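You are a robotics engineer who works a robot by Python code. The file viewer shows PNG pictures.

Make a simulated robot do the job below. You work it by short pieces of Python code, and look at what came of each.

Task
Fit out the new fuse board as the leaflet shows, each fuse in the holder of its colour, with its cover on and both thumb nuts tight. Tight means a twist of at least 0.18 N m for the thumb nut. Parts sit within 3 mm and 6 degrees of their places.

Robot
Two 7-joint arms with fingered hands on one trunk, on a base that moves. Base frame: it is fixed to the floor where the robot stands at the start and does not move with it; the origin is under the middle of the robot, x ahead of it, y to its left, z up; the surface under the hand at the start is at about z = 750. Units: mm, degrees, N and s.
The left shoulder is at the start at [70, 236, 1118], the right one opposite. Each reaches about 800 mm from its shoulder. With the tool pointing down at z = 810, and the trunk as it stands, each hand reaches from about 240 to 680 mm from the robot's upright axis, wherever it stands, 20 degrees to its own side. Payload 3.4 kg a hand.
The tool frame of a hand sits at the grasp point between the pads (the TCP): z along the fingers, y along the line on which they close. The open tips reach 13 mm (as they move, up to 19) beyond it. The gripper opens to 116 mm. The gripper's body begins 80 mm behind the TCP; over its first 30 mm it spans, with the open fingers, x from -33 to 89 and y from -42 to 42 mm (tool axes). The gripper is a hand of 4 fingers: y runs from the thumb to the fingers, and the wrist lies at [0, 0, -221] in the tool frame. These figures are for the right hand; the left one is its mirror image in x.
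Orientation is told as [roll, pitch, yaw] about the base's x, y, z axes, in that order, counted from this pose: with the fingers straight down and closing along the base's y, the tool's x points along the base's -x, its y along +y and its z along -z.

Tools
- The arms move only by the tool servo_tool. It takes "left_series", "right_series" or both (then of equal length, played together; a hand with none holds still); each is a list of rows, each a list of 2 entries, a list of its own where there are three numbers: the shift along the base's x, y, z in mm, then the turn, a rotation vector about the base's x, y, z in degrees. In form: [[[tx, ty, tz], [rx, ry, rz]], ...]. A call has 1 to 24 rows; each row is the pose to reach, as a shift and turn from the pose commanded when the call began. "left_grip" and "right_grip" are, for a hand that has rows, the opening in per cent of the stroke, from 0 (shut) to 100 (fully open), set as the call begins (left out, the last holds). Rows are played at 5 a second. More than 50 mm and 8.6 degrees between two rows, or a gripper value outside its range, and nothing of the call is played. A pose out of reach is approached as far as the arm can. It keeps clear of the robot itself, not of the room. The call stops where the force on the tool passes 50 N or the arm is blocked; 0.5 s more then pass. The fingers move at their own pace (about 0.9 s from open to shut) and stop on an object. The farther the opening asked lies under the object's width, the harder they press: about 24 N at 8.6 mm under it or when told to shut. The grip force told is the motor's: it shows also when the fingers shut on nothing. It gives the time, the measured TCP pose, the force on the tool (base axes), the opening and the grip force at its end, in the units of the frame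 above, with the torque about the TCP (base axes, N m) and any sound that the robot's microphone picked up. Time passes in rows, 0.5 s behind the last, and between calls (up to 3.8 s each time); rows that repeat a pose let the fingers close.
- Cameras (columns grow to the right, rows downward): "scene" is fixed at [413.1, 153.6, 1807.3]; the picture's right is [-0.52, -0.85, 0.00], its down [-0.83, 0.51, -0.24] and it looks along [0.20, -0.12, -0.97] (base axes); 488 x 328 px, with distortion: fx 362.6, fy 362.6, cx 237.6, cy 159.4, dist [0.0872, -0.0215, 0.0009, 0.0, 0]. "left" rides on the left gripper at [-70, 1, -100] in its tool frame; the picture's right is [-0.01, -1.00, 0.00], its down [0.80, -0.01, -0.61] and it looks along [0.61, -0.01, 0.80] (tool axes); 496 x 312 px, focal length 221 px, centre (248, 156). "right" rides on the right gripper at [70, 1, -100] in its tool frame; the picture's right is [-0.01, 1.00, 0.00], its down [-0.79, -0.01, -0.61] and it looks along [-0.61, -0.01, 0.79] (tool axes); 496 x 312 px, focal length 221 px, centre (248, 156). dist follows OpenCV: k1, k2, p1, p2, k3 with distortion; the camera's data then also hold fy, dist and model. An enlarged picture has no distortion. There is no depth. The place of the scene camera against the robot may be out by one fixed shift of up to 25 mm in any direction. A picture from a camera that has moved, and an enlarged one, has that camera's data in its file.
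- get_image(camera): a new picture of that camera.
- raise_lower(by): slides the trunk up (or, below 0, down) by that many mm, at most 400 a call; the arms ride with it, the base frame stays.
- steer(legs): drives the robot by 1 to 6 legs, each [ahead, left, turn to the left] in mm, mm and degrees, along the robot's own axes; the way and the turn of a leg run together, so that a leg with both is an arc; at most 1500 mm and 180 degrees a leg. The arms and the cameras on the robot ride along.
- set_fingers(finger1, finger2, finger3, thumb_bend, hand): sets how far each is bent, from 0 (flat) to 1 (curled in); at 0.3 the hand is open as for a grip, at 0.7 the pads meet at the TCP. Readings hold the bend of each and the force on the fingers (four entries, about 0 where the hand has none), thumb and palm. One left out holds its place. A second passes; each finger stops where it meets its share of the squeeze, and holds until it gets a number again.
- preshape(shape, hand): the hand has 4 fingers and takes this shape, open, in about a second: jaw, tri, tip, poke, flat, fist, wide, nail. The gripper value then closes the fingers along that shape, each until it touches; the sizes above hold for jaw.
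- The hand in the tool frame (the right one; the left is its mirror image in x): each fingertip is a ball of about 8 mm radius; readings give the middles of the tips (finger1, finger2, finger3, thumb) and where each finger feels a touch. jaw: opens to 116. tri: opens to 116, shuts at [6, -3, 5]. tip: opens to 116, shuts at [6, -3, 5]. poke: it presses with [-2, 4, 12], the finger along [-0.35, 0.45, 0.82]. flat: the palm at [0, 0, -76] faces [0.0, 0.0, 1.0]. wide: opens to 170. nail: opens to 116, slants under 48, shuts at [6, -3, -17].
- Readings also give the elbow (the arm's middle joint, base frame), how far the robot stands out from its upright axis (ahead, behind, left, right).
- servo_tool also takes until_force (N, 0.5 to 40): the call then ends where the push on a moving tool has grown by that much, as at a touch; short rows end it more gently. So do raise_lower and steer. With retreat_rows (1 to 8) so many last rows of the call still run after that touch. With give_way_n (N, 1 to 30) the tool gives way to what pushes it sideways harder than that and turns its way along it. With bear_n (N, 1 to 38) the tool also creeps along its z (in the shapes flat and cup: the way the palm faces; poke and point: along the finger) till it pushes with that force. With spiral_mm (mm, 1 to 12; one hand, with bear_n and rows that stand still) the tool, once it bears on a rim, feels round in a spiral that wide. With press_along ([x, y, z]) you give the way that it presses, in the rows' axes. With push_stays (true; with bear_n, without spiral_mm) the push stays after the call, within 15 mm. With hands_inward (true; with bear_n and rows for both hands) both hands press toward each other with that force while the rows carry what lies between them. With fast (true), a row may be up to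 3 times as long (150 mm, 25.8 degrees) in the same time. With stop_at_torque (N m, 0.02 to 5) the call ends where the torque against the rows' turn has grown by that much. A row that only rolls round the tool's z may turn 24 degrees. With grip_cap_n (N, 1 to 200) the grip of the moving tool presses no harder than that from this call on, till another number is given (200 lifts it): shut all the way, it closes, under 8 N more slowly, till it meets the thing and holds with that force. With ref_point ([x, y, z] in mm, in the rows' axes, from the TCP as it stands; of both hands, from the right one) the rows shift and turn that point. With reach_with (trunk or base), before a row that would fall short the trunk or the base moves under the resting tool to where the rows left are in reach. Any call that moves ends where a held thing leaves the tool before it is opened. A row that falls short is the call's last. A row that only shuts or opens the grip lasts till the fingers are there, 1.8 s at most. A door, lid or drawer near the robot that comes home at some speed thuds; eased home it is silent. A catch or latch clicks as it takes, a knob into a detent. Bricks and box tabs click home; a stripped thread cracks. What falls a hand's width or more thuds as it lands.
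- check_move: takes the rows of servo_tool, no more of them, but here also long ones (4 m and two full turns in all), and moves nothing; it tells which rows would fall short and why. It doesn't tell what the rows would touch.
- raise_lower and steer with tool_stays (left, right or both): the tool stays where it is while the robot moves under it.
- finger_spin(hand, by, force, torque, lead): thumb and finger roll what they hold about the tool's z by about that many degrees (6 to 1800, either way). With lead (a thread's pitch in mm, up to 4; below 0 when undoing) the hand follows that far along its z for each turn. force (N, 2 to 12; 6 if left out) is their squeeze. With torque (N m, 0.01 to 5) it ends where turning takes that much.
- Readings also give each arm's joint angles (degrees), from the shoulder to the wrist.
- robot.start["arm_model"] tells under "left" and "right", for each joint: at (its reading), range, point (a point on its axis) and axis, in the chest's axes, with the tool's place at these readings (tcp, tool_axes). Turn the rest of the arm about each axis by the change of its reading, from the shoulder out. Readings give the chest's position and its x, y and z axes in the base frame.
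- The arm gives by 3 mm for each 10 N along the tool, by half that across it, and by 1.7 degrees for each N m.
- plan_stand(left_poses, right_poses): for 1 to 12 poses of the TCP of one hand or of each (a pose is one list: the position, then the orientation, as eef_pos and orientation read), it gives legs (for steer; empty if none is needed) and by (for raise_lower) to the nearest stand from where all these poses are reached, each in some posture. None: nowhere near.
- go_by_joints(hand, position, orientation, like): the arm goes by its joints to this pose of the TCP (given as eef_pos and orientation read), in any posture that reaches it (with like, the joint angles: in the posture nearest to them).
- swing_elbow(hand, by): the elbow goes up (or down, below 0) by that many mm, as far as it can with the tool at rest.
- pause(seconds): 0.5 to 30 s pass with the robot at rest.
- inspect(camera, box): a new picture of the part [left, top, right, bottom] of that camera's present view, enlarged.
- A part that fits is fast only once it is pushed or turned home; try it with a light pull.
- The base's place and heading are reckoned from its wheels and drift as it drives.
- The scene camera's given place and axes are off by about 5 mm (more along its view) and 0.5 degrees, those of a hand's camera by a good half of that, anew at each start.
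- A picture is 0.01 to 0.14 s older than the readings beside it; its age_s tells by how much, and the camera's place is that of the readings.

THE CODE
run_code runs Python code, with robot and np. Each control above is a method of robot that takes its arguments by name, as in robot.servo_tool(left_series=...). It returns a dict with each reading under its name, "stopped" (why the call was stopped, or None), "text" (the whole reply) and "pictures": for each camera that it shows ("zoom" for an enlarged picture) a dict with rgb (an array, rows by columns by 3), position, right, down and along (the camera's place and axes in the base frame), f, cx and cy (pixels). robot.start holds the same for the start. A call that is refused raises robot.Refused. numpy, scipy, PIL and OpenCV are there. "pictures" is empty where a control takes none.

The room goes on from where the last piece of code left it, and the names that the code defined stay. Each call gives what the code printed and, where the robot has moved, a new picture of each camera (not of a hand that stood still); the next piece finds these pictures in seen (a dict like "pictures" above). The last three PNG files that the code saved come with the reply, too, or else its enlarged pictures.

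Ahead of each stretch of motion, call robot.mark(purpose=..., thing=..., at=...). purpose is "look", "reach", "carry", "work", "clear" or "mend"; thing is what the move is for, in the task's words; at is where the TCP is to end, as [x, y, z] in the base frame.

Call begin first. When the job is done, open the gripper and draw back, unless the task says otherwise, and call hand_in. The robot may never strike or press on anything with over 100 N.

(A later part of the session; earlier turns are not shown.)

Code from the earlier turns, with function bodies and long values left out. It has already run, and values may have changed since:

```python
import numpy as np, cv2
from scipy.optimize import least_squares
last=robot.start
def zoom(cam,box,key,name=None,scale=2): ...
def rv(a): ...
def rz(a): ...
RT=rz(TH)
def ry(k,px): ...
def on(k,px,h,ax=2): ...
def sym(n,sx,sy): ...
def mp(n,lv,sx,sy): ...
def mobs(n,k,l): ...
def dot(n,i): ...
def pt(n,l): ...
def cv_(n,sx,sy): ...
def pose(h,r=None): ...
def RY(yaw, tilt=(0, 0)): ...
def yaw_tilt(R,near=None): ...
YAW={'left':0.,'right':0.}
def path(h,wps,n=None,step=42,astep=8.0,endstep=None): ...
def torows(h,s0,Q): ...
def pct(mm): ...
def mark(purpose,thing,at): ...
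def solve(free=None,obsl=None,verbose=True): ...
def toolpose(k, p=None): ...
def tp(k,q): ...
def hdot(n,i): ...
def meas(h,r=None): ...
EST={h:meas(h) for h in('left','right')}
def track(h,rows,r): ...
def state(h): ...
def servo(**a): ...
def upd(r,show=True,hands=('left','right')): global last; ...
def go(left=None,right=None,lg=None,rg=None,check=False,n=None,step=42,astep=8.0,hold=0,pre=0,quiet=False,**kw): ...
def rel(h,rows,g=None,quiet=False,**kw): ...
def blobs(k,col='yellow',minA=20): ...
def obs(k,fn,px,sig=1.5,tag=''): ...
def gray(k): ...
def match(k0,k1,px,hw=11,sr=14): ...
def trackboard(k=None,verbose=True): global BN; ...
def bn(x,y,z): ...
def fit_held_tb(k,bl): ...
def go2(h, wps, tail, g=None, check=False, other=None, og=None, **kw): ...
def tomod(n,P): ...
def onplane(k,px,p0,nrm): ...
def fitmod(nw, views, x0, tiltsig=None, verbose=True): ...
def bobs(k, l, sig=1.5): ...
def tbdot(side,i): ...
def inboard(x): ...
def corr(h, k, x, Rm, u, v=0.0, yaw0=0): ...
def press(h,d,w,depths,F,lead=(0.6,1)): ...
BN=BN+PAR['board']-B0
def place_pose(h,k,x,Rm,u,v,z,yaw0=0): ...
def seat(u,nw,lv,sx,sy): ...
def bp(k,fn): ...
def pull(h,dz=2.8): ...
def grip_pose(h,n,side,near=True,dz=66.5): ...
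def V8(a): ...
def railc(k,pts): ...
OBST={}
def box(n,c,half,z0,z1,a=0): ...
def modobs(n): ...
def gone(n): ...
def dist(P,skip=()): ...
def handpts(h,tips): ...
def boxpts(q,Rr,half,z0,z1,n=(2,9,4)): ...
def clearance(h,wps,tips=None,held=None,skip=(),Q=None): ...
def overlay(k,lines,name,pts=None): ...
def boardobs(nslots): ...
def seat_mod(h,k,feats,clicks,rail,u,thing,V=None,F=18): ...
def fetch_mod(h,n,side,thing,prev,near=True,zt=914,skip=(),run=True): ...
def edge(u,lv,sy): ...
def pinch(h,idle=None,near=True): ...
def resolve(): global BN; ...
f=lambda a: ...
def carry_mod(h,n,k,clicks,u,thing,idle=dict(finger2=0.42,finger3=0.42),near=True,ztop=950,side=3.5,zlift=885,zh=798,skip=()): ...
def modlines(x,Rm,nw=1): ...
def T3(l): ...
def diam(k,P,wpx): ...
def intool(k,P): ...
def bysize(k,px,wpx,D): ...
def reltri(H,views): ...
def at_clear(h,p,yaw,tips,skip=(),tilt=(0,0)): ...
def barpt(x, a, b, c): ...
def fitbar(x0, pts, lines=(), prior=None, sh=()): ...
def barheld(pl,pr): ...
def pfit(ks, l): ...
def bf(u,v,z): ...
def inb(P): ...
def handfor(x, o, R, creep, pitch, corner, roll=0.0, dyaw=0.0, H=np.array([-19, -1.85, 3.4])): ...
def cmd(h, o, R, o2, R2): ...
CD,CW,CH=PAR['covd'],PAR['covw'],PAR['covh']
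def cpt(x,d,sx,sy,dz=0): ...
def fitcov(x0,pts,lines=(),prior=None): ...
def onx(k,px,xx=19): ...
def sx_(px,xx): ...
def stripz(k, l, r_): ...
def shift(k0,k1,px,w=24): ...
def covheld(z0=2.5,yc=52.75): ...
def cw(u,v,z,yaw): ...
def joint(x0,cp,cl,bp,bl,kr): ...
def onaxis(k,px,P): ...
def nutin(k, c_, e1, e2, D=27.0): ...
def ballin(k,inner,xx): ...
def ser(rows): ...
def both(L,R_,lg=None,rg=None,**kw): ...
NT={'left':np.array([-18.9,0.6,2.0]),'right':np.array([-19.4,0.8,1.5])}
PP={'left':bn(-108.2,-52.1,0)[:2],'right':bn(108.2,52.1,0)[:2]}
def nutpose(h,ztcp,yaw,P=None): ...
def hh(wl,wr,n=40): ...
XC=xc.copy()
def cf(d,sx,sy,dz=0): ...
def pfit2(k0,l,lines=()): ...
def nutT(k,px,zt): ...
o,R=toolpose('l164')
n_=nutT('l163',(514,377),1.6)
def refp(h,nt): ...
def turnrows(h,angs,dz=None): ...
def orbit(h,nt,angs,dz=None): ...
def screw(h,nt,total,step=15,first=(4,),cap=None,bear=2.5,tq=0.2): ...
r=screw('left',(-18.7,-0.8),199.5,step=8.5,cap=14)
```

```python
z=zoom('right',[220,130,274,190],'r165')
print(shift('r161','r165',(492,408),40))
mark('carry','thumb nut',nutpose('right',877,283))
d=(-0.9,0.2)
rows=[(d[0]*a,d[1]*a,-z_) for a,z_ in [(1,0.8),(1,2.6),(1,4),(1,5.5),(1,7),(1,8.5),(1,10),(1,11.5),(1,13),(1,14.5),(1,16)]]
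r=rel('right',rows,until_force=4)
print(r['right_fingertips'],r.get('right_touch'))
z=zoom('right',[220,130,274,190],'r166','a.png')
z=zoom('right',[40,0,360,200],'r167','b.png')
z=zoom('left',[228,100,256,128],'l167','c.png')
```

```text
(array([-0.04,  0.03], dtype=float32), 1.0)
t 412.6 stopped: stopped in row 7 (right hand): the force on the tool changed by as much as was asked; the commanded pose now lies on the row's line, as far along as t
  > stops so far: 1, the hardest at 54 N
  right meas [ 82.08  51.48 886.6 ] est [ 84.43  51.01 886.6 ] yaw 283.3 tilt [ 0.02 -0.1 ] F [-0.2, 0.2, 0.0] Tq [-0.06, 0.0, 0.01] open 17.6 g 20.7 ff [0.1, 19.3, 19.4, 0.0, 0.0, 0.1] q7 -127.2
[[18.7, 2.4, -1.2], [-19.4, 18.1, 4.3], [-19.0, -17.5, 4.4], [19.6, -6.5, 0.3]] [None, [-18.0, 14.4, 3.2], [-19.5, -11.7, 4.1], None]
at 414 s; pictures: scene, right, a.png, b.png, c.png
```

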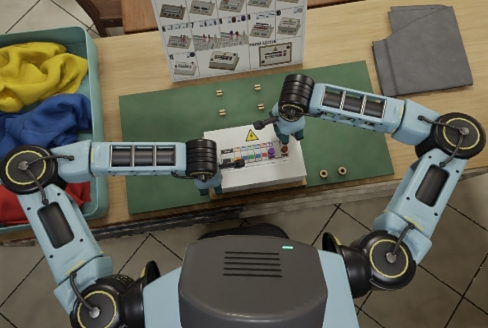

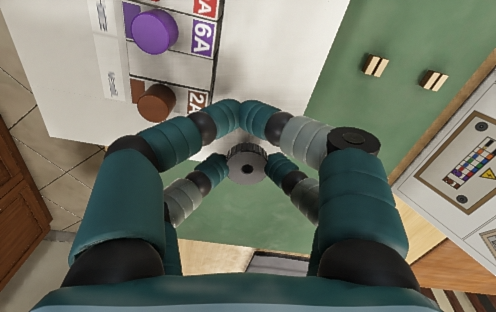

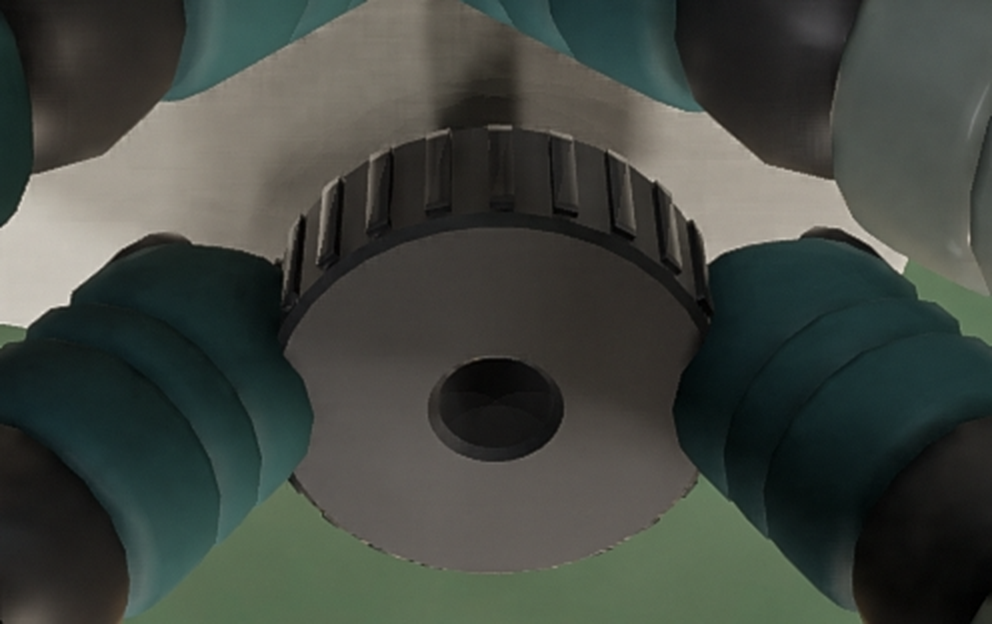

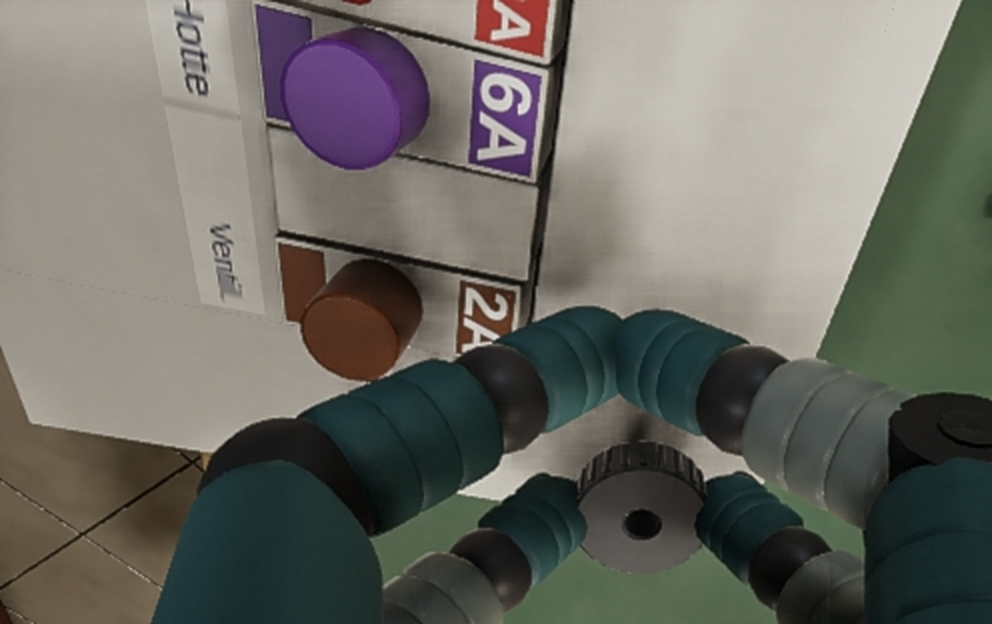

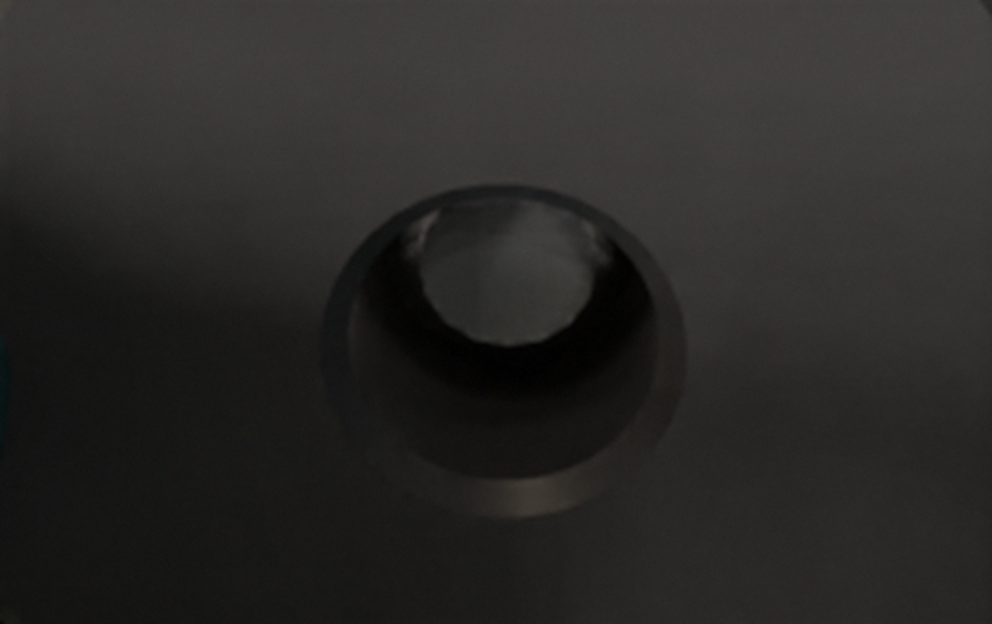

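```python
pfit2('r167',[('r167',cf(CD,1,-1),(30,424),1.5),('r167',edge(54,'n',1),(537,184),2),('r167',edge(54,'n',-1),(266,123),2),('r167',edge(36,'n',1),(550,66),2)],
 [('r167',cpt(XC,CD,0,1),cpt(XC,CD,1,1),(963,0),1.5),('r167',cpt(XC,CD,0,1),cpt(XC,CD,1,1),(817,356),1.5),('r167',cpt(XC,CD,1,-1),cpt(XC,CD,1,1),(195,452),1.5),('r167',cpt(XC,CD,1,-1),cpt(XC,CD,1,1),(480,498),1.5),
  ('r166',cpt(XC,CD,1,-1),cpt(XC,CD,1,1),(10,325),4),('r166',cpt(XC,CD,0,1),cpt(XC,CD,1,1),(907,262),4)])
o,R=toolpose('r167');print(o,yaw_tilt(R,283))
def fitnut(k,ppts,zt0,Rt=12.6):
    # ppts: list of (px, radius, depth under the top) points on circles of the nut; pose in the tool frame
    o,R=toolpose(k)
    def f(x):
        Rn=rv([x[3],x[4],0]);out=[]
        for px,rad,dz in ppts:
            o_,d=ry(k,px);a=Rn.T@(R.T@(o_-o)-x[:3]);b=Rn.T@(R.T@d);q=a+b*(dz-a[2])/b[2];out.append((np.hypot(q[0],q[1])-rad)/0.08)
        return np.r_[out,(x[2]-zt0)/1.0,x[3:5]/6]
    s_=least_squares(f,[-19,0,zt0,0,0]);C=np.linalg.pinv(s_.jac.T@s_.jac);x=s_.x
    print(k,'nut',x.round(2),'+-',np.sqrt(np.diag(C)).round(2),'res',s_.fun.round(1),'bottom centre',(x[:3]+rv([x[3],x[4],0])@[0,0,12]).round(2));return x
# calibrate radii on the resting nut (r156)
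o_,R_=toolpose('r156')
C_=on('r156',(482,298),775.2)
for px,z_ in [((482,203),775.2),((482,385),775.2),((362,293),775.2),((604,293),775.2),((445,298),775.2),((520,298),775.2),((482,326),775.2),((482,270),775.2)]:print(px,np.round(on('r156',px,z_)-C_,2))
print(onaxis('r156',(482,195),C_+[0,13.3,0]),onaxis('r156',(482,150),C_+[0,13.3,0]))
print('stud in tool',R.T@(np.r_[PP['right'],872.4]-o))
```

```text
pose_right_636.9_-24.8_986.3 [ 0.41 -0.3  -0.21  0.35  0.28  0.04] res [ 0.3 -0.4 -0.8  0.8 -1.   0.1 -0.3  0.5  0.   0.1  1.1  0.5  0.2  1.3]
[ 84.39  51.13 885.76] (np.float64(283.2788118574313), array([0.19, 0.31]))
(482, 203) [ 0.22 12.84  0.  ]
(482, 385) [ -0.23 -13.21   0.  ]
(362, 293) [-13.03   0.82   0.  ]
(604, 293) [13.27  0.61  0.  ]
(445, 298) [-4.03  0.03  0.  ]
(520, 298) [ 4.14 -0.03  0.  ]
(482, 326) [-0.07 -4.09  0.  ]
(482, 270) [0.07 3.94 0.  ]
(np.float64(774.42), array([ 0.22, -0.01])) (np.float64(766.12), array([ 0.12, -0.  ]))
stud in tool [-20.48  -0.03  13.27]
at 414 s; pictures: none, as the robot has not moved
```

```python
xa=fitnut('r161',[((492,231),12.75,0),((400,251),12.75,0),((600,257),12.75,0),((330,297),12.75,0),((670,305),12.75,0),((492,566),13.2,0),((400,550),13.2,0),((600,545),13.2,0),((425,408),4.05,0),((560,408),4.05,0),((492,459),4.05,0),((492,357),4.05,0),((530,220),13.3,0.8),((530,130),13.3,10.8)],1.5)
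xb=fitnut('r166',[((496,227),12.75,0),((400,248),12.75,0),((600,250),12.75,0),((330,294),12.75,0),((670,296),12.75,0),((496,573),13.2,0),((400,557),13.2,0),((600,552),13.2,0),((428,409),4.05,0),((564,409),4.05,0),((496,462),4.05,0),((496,356),4.05,0),((532,215),13.3,0.8),((532,130),13.3,10.8)],1.5)
x0=fitnut('r156',[((482,203),12.75,0),((482,385),13.2,0),((445,298),4.05,0),((520,298),4.05,0),((482,326),4.05,0),((482,270),4.05,0),((490,195),13.3,0.8),((490,150),13.3,10.8),((362,293),13.1,0),((604,293),13.1,0)],2.1)
o,R=toolpose('r162');print('stud in tool before',R.T@(np.r_[PP['right'],872.4]-o), 'from stud base px',nutT('r161',(490,118),(R.T@(np.r_[PP['right'],859.3]-o))[2]))
z=zoom('scene',[272,118,312,146],'s168','a.png')
z=zoom('left',[330,0,496,110],'l168','b.png')
```

```text
r161 nut [-21.36   0.69   3.53   0.74  -1.87] +- [0.28 0.04 0.34 0.44 0.32] res [ 2.7  0.5 -0.7 -0.9  1.4 -1.3 -1.2  0.   1.4 -0.3  1.2 -2.9  0.5 -1.5  2.   0.1 -0.3] bottom centre [-21.76   0.53  15.52]
r166 nut [-20.58   0.87   2.54   1.37  -3.87] +- [0.28 0.04 0.33 0.47 0.33] res [ 1.7  0.4 -0.4  0.5  1.7 -1.4 -0.8 -0.2  0.8  0.2  1.3 -2.8  0.3 -1.7  1.   0.2 -0.6] bottom centre [-21.39   0.58  14.51]
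r156 nut [-20.74  -0.01   4.23   0.59  -1.94] +- [0.24 0.05 0.29 3.57 0.33] res [ 1.6 -3.1  1.9  1.2 -1.1 -0.5  1.  -6.9  3.8  4.8  2.1  0.1 -0.3] bottom centre [-21.15  -0.13  16.23]
stud in tool before [-18.88   1.    17.75] from stud base px [-18.64   0.32  30.85]
at 416 s; pictures: a.png, b.png
```

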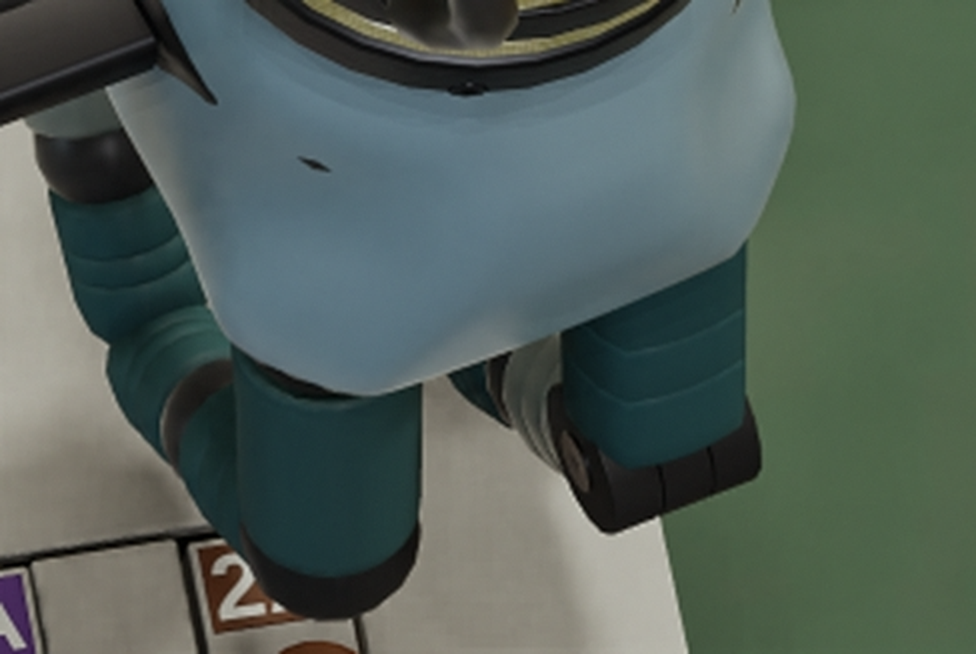

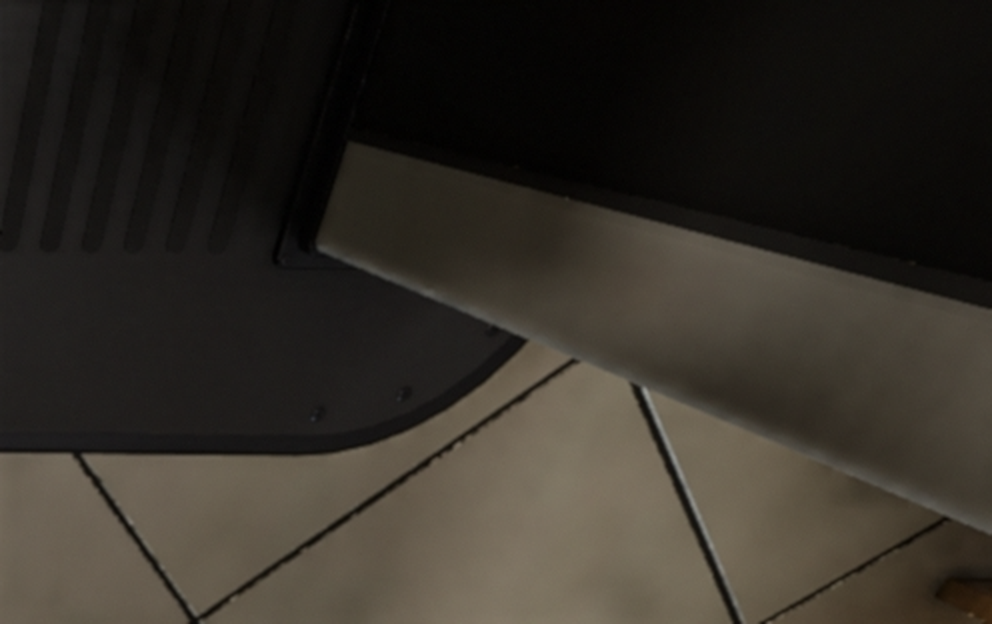

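```python
o,R=toolpose('r167');d=(R@np.array([-1.3,-0.6,0]))[:2];print(d)
rows=[(d[0]*a,d[1]*a,-z_) for a,z_ in [(0.6,-0.4),(1,-0.2),(1,0.6),(1,1.6),(1,2.8),(1,4.2),(1,5.8),(1,7.4),(1,9),(1,10.5),(1,12)]]
r=rel('right',rows,until_force=4)
print(r['right_fingertips'],r.get('right_touch'))
z=zoom('right',[220,130,274,190],'r169','a.png')
z=zoom('right',[40,0,360,200],'r170','b.png')
```

```text
[ 1.4  -0.29]
t 420.9 stopped: stopped in row 11 (right hand): the force on the tool changed by as much as was asked; the commanded pose now lies on the row's line, as far along as 
  > stops so far: 1, the hardest at 54 N
  right meas [ 85.95  49.55 878.4 ] est [ 85.84  50.72 878.4 ] yaw 283.3 tilt [ 0.12 -0.07] F [-0.5, 0.2, 3.3] Tq [-0.04, -0.04, -0.02] open 17.5 g 20.6 ff [0.0, 19.7, 19.9, 0.1, 0.0, 0.0] q7 -127.5
[[18.7, 2.4, -1.2], [-19.4, 18.1, 4.3], [-19.0, -17.5, 4.4], [19.6, -6.5, 0.3]] [None, [-17.7, 13.2, 4.5], [-18.9, -12.3, 4.3], None]
at 422 s; pictures: scene, right, a.png, b.png
```

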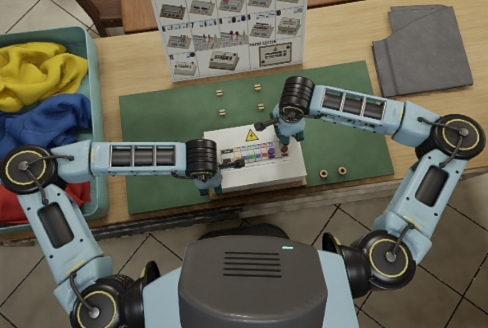

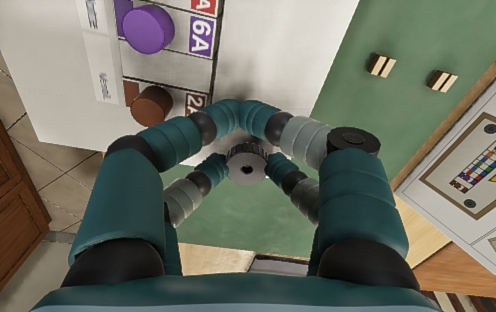

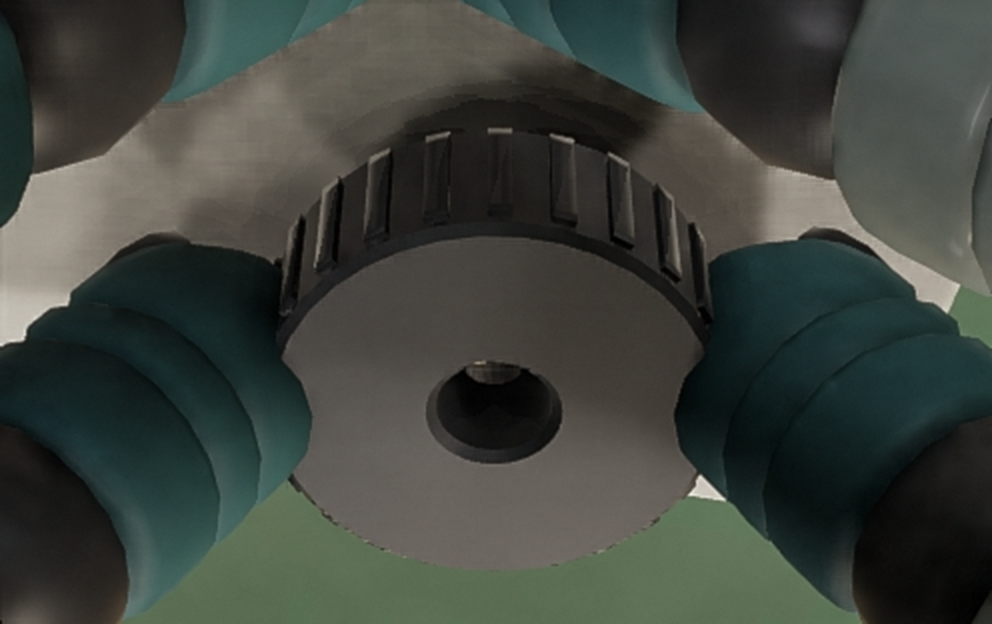

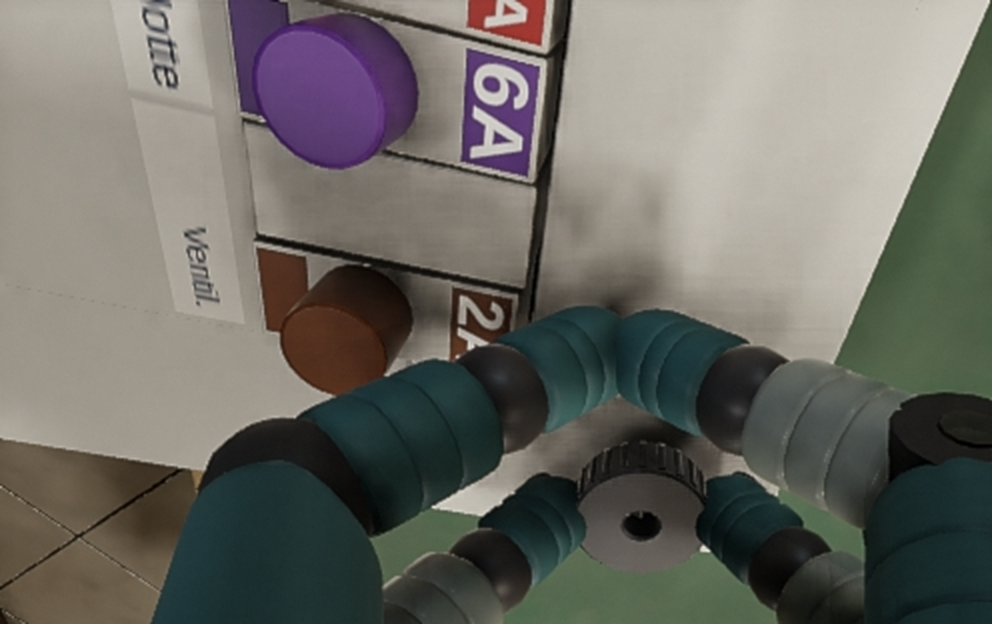

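```python
z=zoom('right',[233,154,261,182],'r171','b.png')
mark('work','thumb nut',nutpose('right',877,84))
r=screw('right',(-19.3,0.75),199.5,step=8.5,cap=14)
print(r['right_fingertips'])
z=zoom('right',[220,130,274,190],'r172','a.png')
z=zoom('right',[233,154,261,182],'r173','c.png')
```

```text
t 429.1 stopped: 
  > stops so far: 1, the hardest at 54 N
  right meas [124.01  55.47 877.9 ] est [124.01  55.47 877.9 ] yaw 83.7 tilt [0.11 0.09] F [-0.1, 3.4, 1.1] Tq [0.03, 0.04, 0.07] open 17.7 g 13.4 ff [0.0, 13.5, 11.0, 0.0, 0.1, 0.1] q7 65.4
turned 199.6 dz -0.5 axis at [104.7  56.9] torque about axis 0.038 [None, [-18.3, 14.1, 3.9], [-18.6, -11.7, 4.1], None]
[[19.1, 3.9, -1.1], [-19.8, 18.7, 3.5], [-19.0, -17.5, 4.4], [19.7, -7.7, 0.5]]
at 430 s; pictures: scene, right, b.png, a.png, c.png
```

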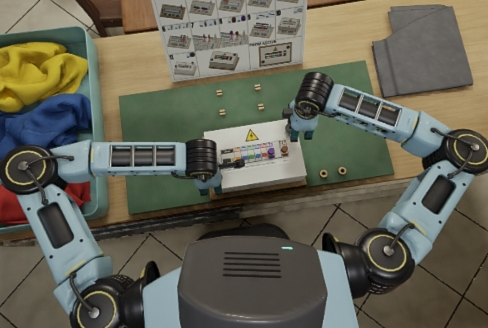

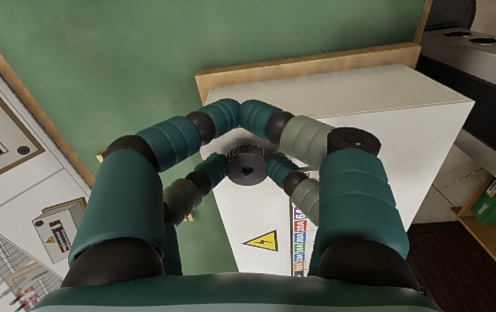

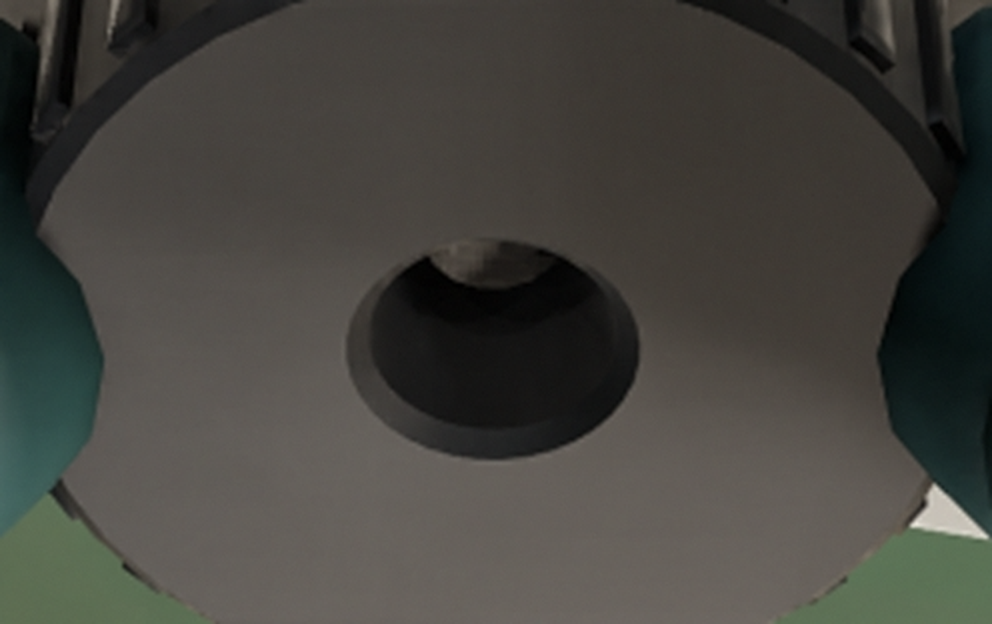

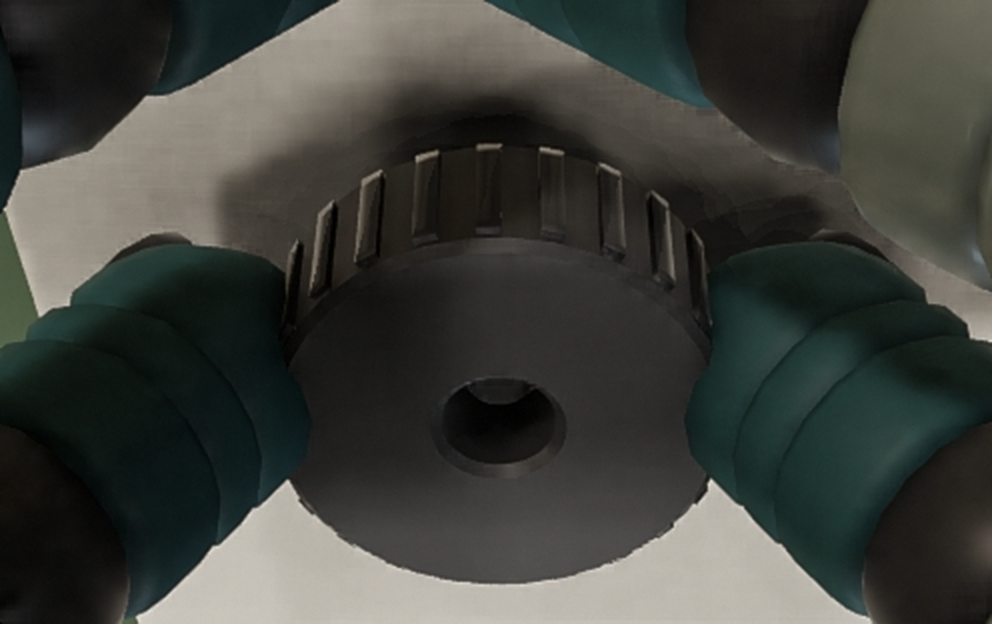

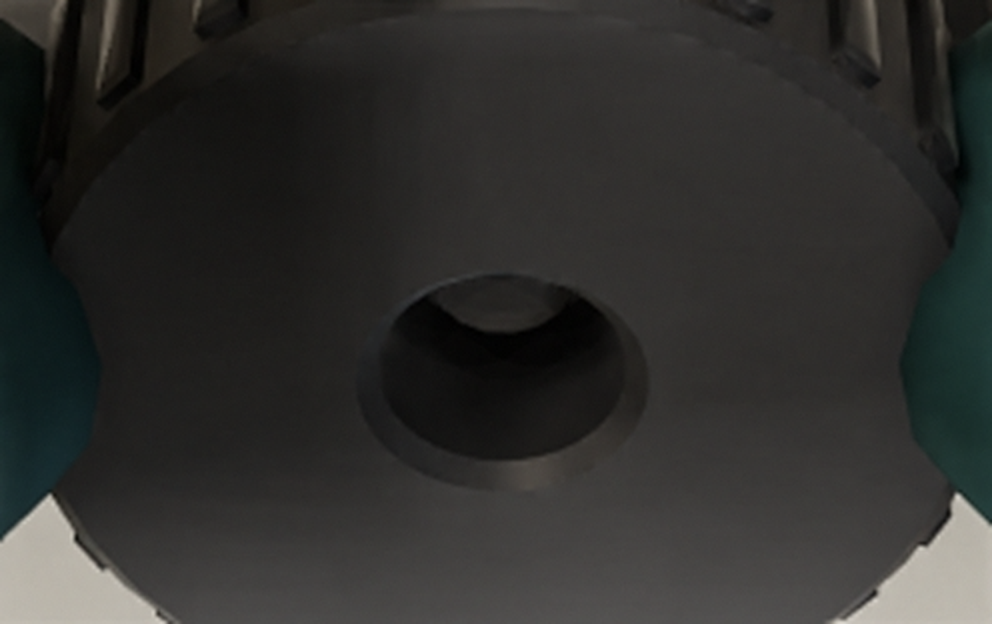

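```python
OBST.pop('B_lev',None);box('B_lev',bn(-25.5,-13,0),(62,5.5),785,868.5,BN[2])
def tipsfor(h,openg):
    if openg is None:return [[-19,17.8,4],[-19,-17.8,4],[19,5,-0.5],[19,-6,-0.5]]
    y=openg/2+8;return [[-19,y,5],[-19,-y,5],[19,y,5],[19,-y,5]]
def hp(h,tips):
    H=handpts(h,tips);N_=[]
    for x,y,z in tips:N_.append((x,y+np.sign(y)*2.5,z+6,3.5))
    H[::5][:4,3]=8;return np.r_[H,N_]
NT['left']=np.array([-19,0,2.]);NT['right']=np.array([-19,0,2.])
for h,ys in(('left',range(120,-181,-15)),('right',range(300,-16,-15))):
    out=[]
    for y in ys:
        q=nutpose(h,873.6,y);row=[y]
        for g in(None,33):
            H=hp(h,tipsfor(h,g));P=np.c_[H[:,:3]@RY(y).T+q[:3],H[:,3]];d,n,_=dist(P,('cover','B_post1','B_post-1','B_plate'));row+=[round(d,1),n]
        out.append(row)
    print(h);[print('  ',o_) for o_ in out]
```

```text
left
   [120, np.float64(2.6), 'B_nose2', np.float64(-7.9), 'B_lev']
   [105, np.float64(8.9), 'B_lev', np.float64(-7.7), 'B_lev']
   [90, np.float64(13.8), 'B_lev', np.float64(-0.7), 'B_nose2']
   [75, np.float64(10.0), 'B_lev', np.float64(6.3), 'B_nose2']
   [60, np.float64(7.9), 'B_lev', np.float64(3.7), 'B_nose2']
   [45, np.float64(9.4), 'B_lev', np.float64(5.6), 'B_nose2']
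   [30, np.float64(13.7), 'B_lev', np.float64(10.3), 'B_nose2']
   [15, np.float64(18.0), 'B_nose2', np.float64(16.0), 'B_nose2']
   [0, np.float64(22.4), 'B_nose2', np.float64(22.2), 'B_nose2']
   [-15, np.float64(26.9), 'B_nose2', np.float64(28.5), 'B_nose2']
   [-30, np.float64(31.2), 'B_nose2', np.float64(34.3), 'B_nose2']
   [-45, np.float64(27.7), 'B_nose2', np.float64(29.9), 'B_nose2']
   [-60, np.float64(23.2), 'B_nose2', np.float64(24.0), 'B_nose2']
   [-75, np.float64(18.7), 'B_nose2', np.float64(17.8), 'B_nose2']
   [-90, np.float64(14.6), 'B_nose2', np.float64(11.6), 'B_nose2']
   [-105, np.float64(10.0), 'B_lev', np.float64(6.3), 'B_nose2']
   [-120, np.float64(7.9), 'B_lev', np.float64(3.7), 'B_nose2']
   [-135, np.float64(9.4), 'B_lev', np.float64(5.6), 'B_nose2']
   [-150, np.float64(13.7), 'B_lev', np.float64(6.9), 'B_lev']
   [-165, np.float64(12.5), 'B_lev', np.float64(-1.7), 'B_nose2']
   [-180, np.float64(8.0), 'B_lev', np.float64(-7.9), 'B_lev']
right
   [300, np.float64(2.7), 'B_nose2', np.float64(-7.5), 'fuseB']
   [285, np.float64(9.4), 'B_nose2', np.float64(-3.9), 'B_nose2']
   [270, np.float64(14.6), 'B_nose2', np.float64(-0.6), 'B_nose2']
   [255, np.float64(11.3), 'fuseB', np.float64(6.3), 'B_nose2']
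   [240, np.float64(10.1), 'B_nose2', np.float64(3.7), 'B_nose2']
   [225, np.float64(11.2), 'B_nose2', np.float64(5.7), 'B_nose2']
   [210, np.float64(14.0), 'B_nose2', np.float64(10.4), 'B_nose2']
   [195, np.float64(18.0), 'B_nose2', np.float64(16.1), 'B_nose2']
   [180, np.float64(22.5), 'B_nose2', np.float64(22.3), 'B_nose2']
   [165, np.float64(27.0), 'B_nose2', np.float64(28.6), 'B_nose2']
   [150, np.float64(31.3), 'B_nose2', np.float64(34.4), 'B_nose2']
   [135, np.float64(27.7), 'B_nose2', np.float64(29.8), 'B_nose2']
   [120, np.float64(23.2), 'B_nose2', np.float64(23.9), 'B_nose2']
   [105, np.float64(18.7), 'B_nose2', np.float64(17.7), 'B_nose2']
   [90, np.float64(14.6), 'B_nose2', np.float64(11.5), 'B_nose2']
   [75, np.float64(11.3), 'fuseB', np.float64(6.3), 'B_nose2']
   [60, np.float64(10.1), 'B_nose2', np.float64(3.7), 'B_nose2']
   [45, np.float64(11.2), 'B_nose2', np.float64(5.7), 'B_nose2']
   [30, np.float64(12.8), 'fuseB', np.float64(-1.1), 'fuseB']
   [15, np.float64(5.6), 'fuseB', np.float64(-6.8), 'fuseB']
   [0, np.float64(2.3), 'fuseB', np.float64(-3.9), 'B_nose2']
   [-15, np.float64(1.7), 'B_nose2', np.float64(-3.4), 'B_nose2']
at 430 s; pictures: none, as the robot has not moved
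```

```python
Y0={'left':78.,'right':258.};Y1={'left':-150.,'right':38.}
def resync(r,dy):
    for h in dy:
        YAW[h]=YAW[h]+dy[h];p,R=meas(h,r);y,t=yaw_tilt(R,YAW[h]);YAW[h]=y;EST[h]=(p,RY(y,t*0.5))
def report(r,hs):
    print('t',r['clock'],'stopped:',(r['stopped'] or '')[:110],'| heard:',r.get('heard'))
    for h in hs:
        p,R=meas(h,r);F=RT.T@np.array(r[h+'_force']);c=R@np.r_[NT[h][:2],0]/1000
        print('  ',h,'yaw %.1f'%YAW[h],'z %.1f'%p[2],'axis',(p+c*1000)[:2].round(1),'F',F.round(1),'Ftool',(R.T@F).round(1)[:2],'Tz',r[h+'_torque'][2],'Taxis %.3f'%(r[h+'_torque'][2]-(c[0]*F[1]-c[1]*F[0])),'ff',r[h+'_finger forces'],'q7',r[h+'_joint angles'][6])
def ease(n):
    w=np.ones(n)
    if n>=4:w[0]=.45;w[-1]=.45
    return np.cumsum(w)/w.sum()
def call(hs,rows,**kw):
    q0={h:last[h+'_joint angles'][6] for h in hs}
    r=robot.servo_tool(**{h+'_series':ser(rows[h]) for h in hs},**kw);upd(r,show=False)
    resync(r,{h:(r[h+'_joint angles'][6]-q0[h])*(1 if h=='left' else -1) for h in hs});report(r,hs);return r
def turn(hs,step=13,tot=None,tq=0.16,pitch=1.0,**kw):
    tot={h:YAW[h]-Y1[h] for h in hs} if tot is None else tot
    n=int(np.ceil(max(tot.values())/step+1.1));e=ease(n)
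    rows={h:orbit(h,NT[h],-tot[h]*e,-tot[h]*e/360*pitch) for h in hs}
    return call(hs,rows,fast=bool(step>8.5),stop_at_torque=tq,**kw)
def back(hs,corr=None,g=35,lift=6.):
    tot={h:Y0[h]-YAW[h] for h in hs};n=int(np.ceil(max(tot.values())/22+1.1));e=np.r_[0,0,0,ease(n),1]
    lz=np.r_[0,0.5,lift*.6,np.full(n-2,lift),lift*.7,lift*.2,0];rows={}
    for h in hs:
        c=np.zeros(3) if corr is None or h not in corr else np.array(corr[h],float)
        rows[h]=[(w[0]+c[0]*a,w[1]+c[1]*a,w[2]+c[2]*a)+w[3:] for w,a in zip(orbit(h,NT[h],tot[h]*e,lz),e)]
    return call(hs,rows,fast=True,**{h+'_grip':pct(g) for h in hs})
HS=('left','right')
NT['left']=np.array([-18.7,0.0,1.]);NT['right']=np.array([-19.8,0.9,1.])
for h in HS:YAW[h]=state(h)[3]
print(YAW)
r=turn(HS,step=10)
z=zoom('left',[228,100,256,128],'l174','a.png');z=zoom('right',[233,154,261,182],'r174','b.png')
```

```text
{'left': np.float64(-89.52226855746594), 'right': np.float64(83.67746964288042)}
t 434.0 stopped:  | heard: None
   left yaw -150.1 z 876.3 axis [-111.5  -49.7] F [ 3.2 -1.9  1.1] Ftool [-3.2  1.8] Tz 0.05 Taxis 0.016 ff [13.0, 0.0, 0.1, 0.0, 11.4, 0.0] q7 -146.9
   right yaw 37.9 z 876.7 axis [103.4  55.1] F [-1.7  1.   1.3] Ftool [-1.9  0.8] Tz 0.06 Taxis 0.047 ff [0.0, 12.9, 11.6, 0.0, 0.0, 0.0] q7 113.7
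at 435 s; pictures: scene, right, left, a.png, b.png
```

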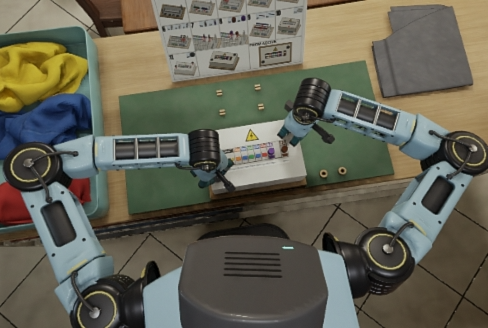

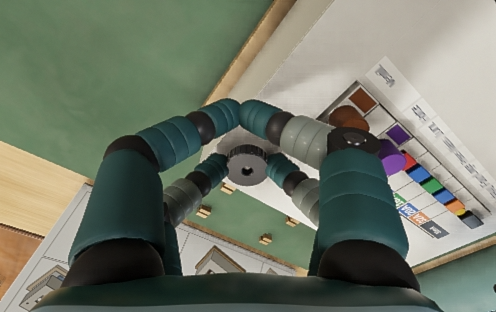

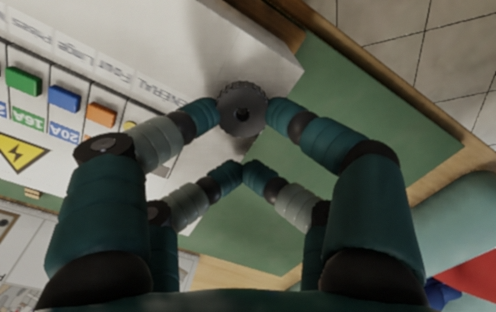

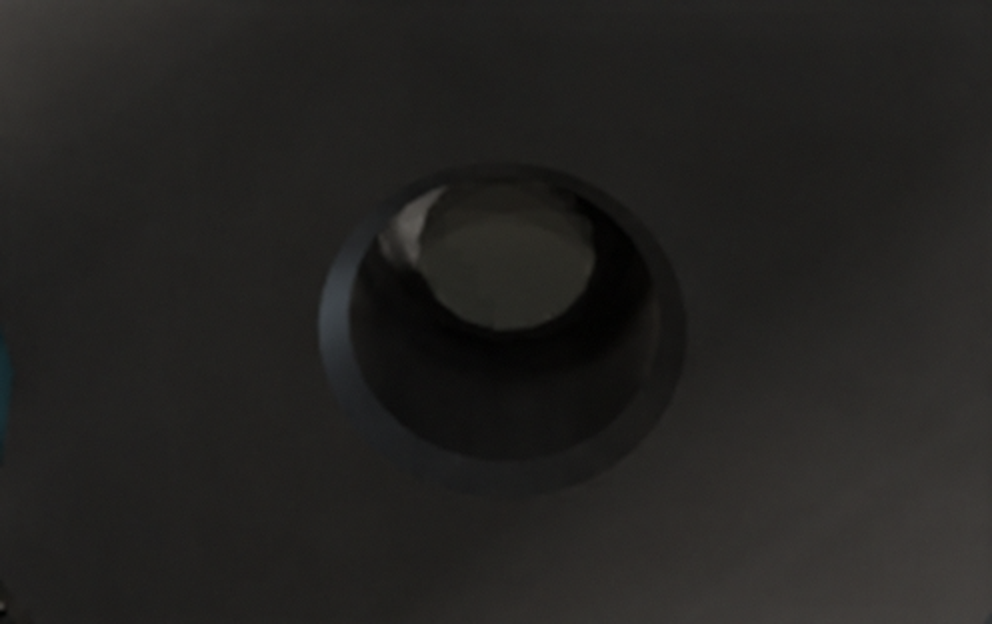

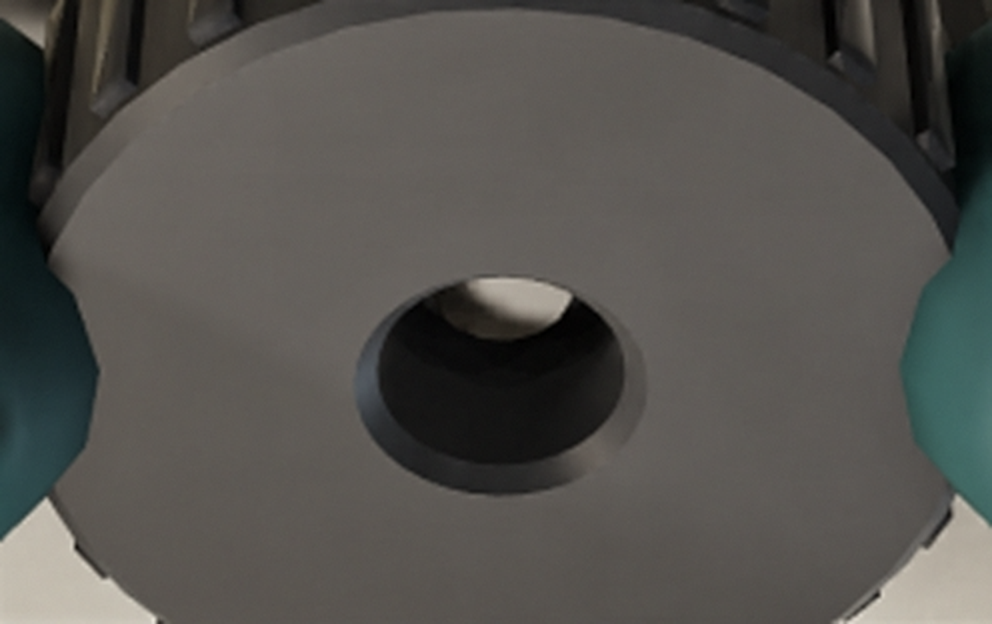

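```python
r=back(HS)
z=zoom('left',[202,74,282,154],'l175','a.png');z=zoom('right',[210,125,284,199],'r175','b.png')
z=zoom('scene',[185,105,315,200],'s175','c.png')
```

```text
t 440.8 stopped:  | heard: None
   left yaw 77.9 z 876.4 axis [-110.8  -49.3] F [-0.3 -0.1 -0.1] Ftool [-0.2  0.2] Tz 0.01 Taxis 0.007 ff [0.0, 0.0, 0.0, 0.1, 0.0, 0.1] q7 86.6
   right yaw 258.1 z 873.9 axis [104.3  56.3] F [-0.3  0.2  0.4] Ftool [0.3 0.1] Tz 0.01 Taxis 0.007 ff [0.0, 0.0, 0.0, 0.1, 0.0, 0.0] q7 -103.7
at 441 s; pictures: scene, right, left, a.png, b.png, c.png
```

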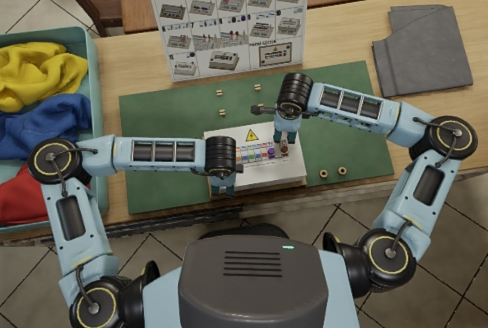

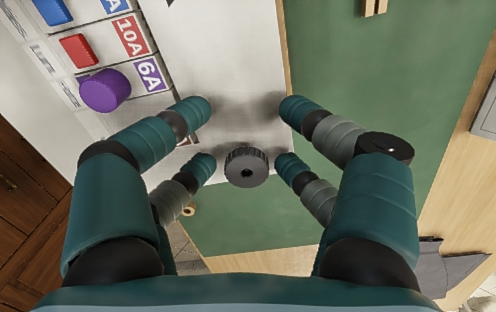

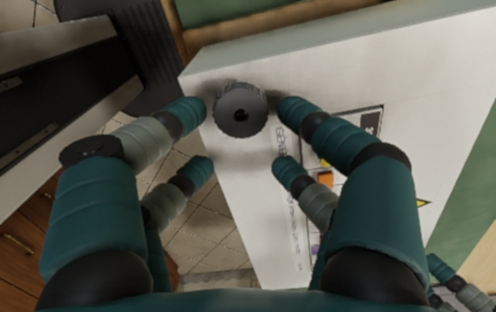

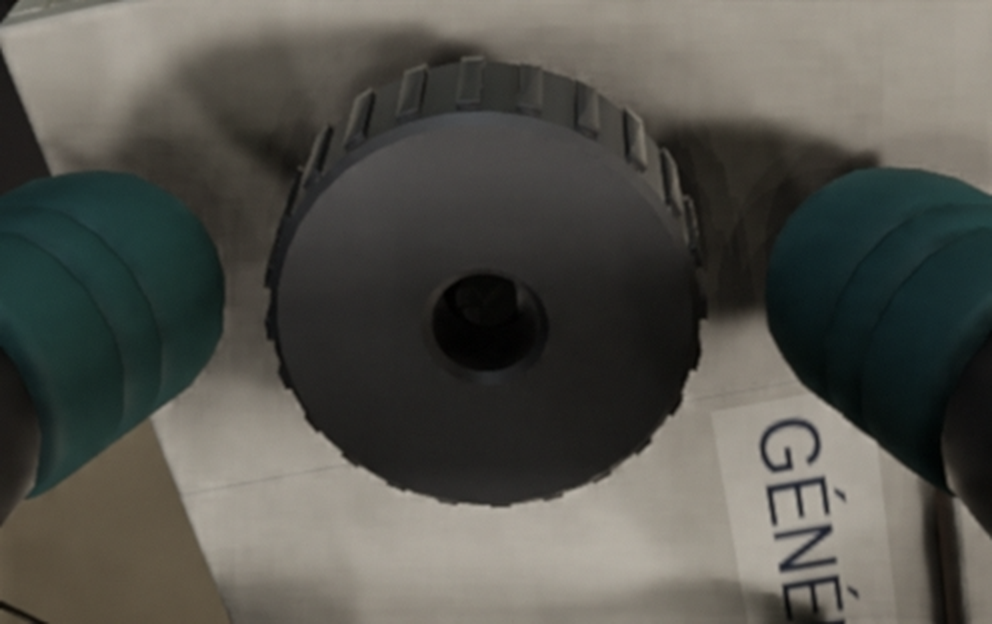

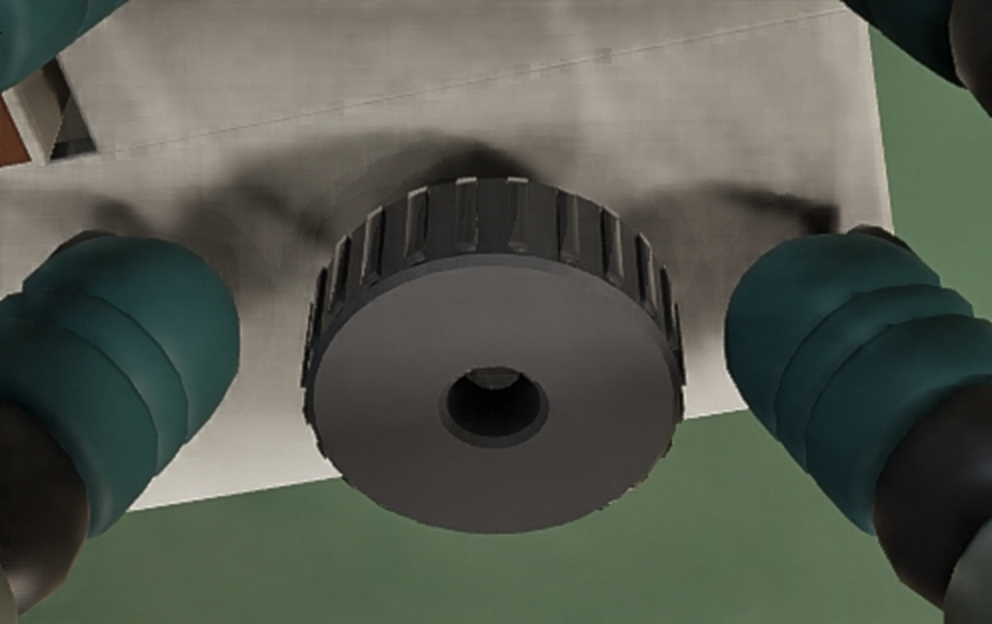

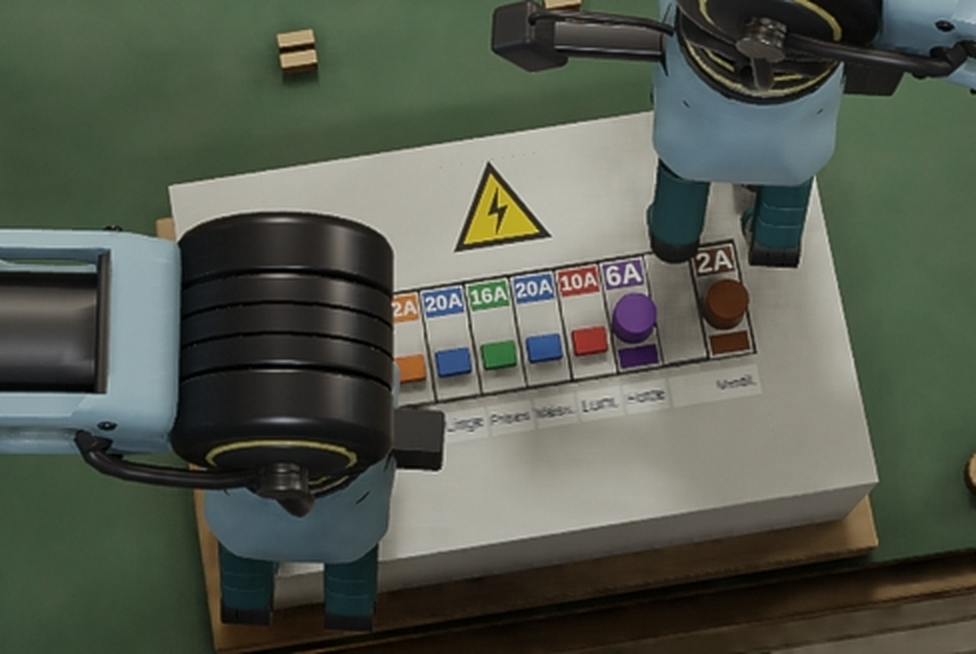

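```python
nl=nutin('l175',(487,325),(269,320),(703,320));nr=nutin('r175',(494,406),(306,400),(682,400));print(nl,nr)
print(nutT('l175',(487,325),0.5),nutT('r175',(494,406),-1.5),toolpose('l175')[0],toolpose('r175')[0],last['left_eef_pos'],last['right_eef_pos'])
print(onaxis('l175',(487,325),toolpose('l175')[0]+toolpose('l175')[1]@nl)[0]-onaxis('l175',(487,299),toolpose('l175')[0]+toolpose('l175')[1]@nl)[0])
z=zoom('left',[150,0,400,180],'l176','a.png');z=zoom('right',[50,0,330,200],'r176','b.png')
```

```text
[-19.56   0.7   -0.63] [-19.65   0.73  -2.16]
[-18.99   0.73   0.5 ] [-20.24   0.72  -1.5 ] [-92.54 -51.41 876.6 ] [ 84.68  58.59 874.69] [598.1, 110.3, 876.4] [631.6, -97.1, 873.9]
3.6400000000001
at 441 s; pictures: a.png, b.png
```

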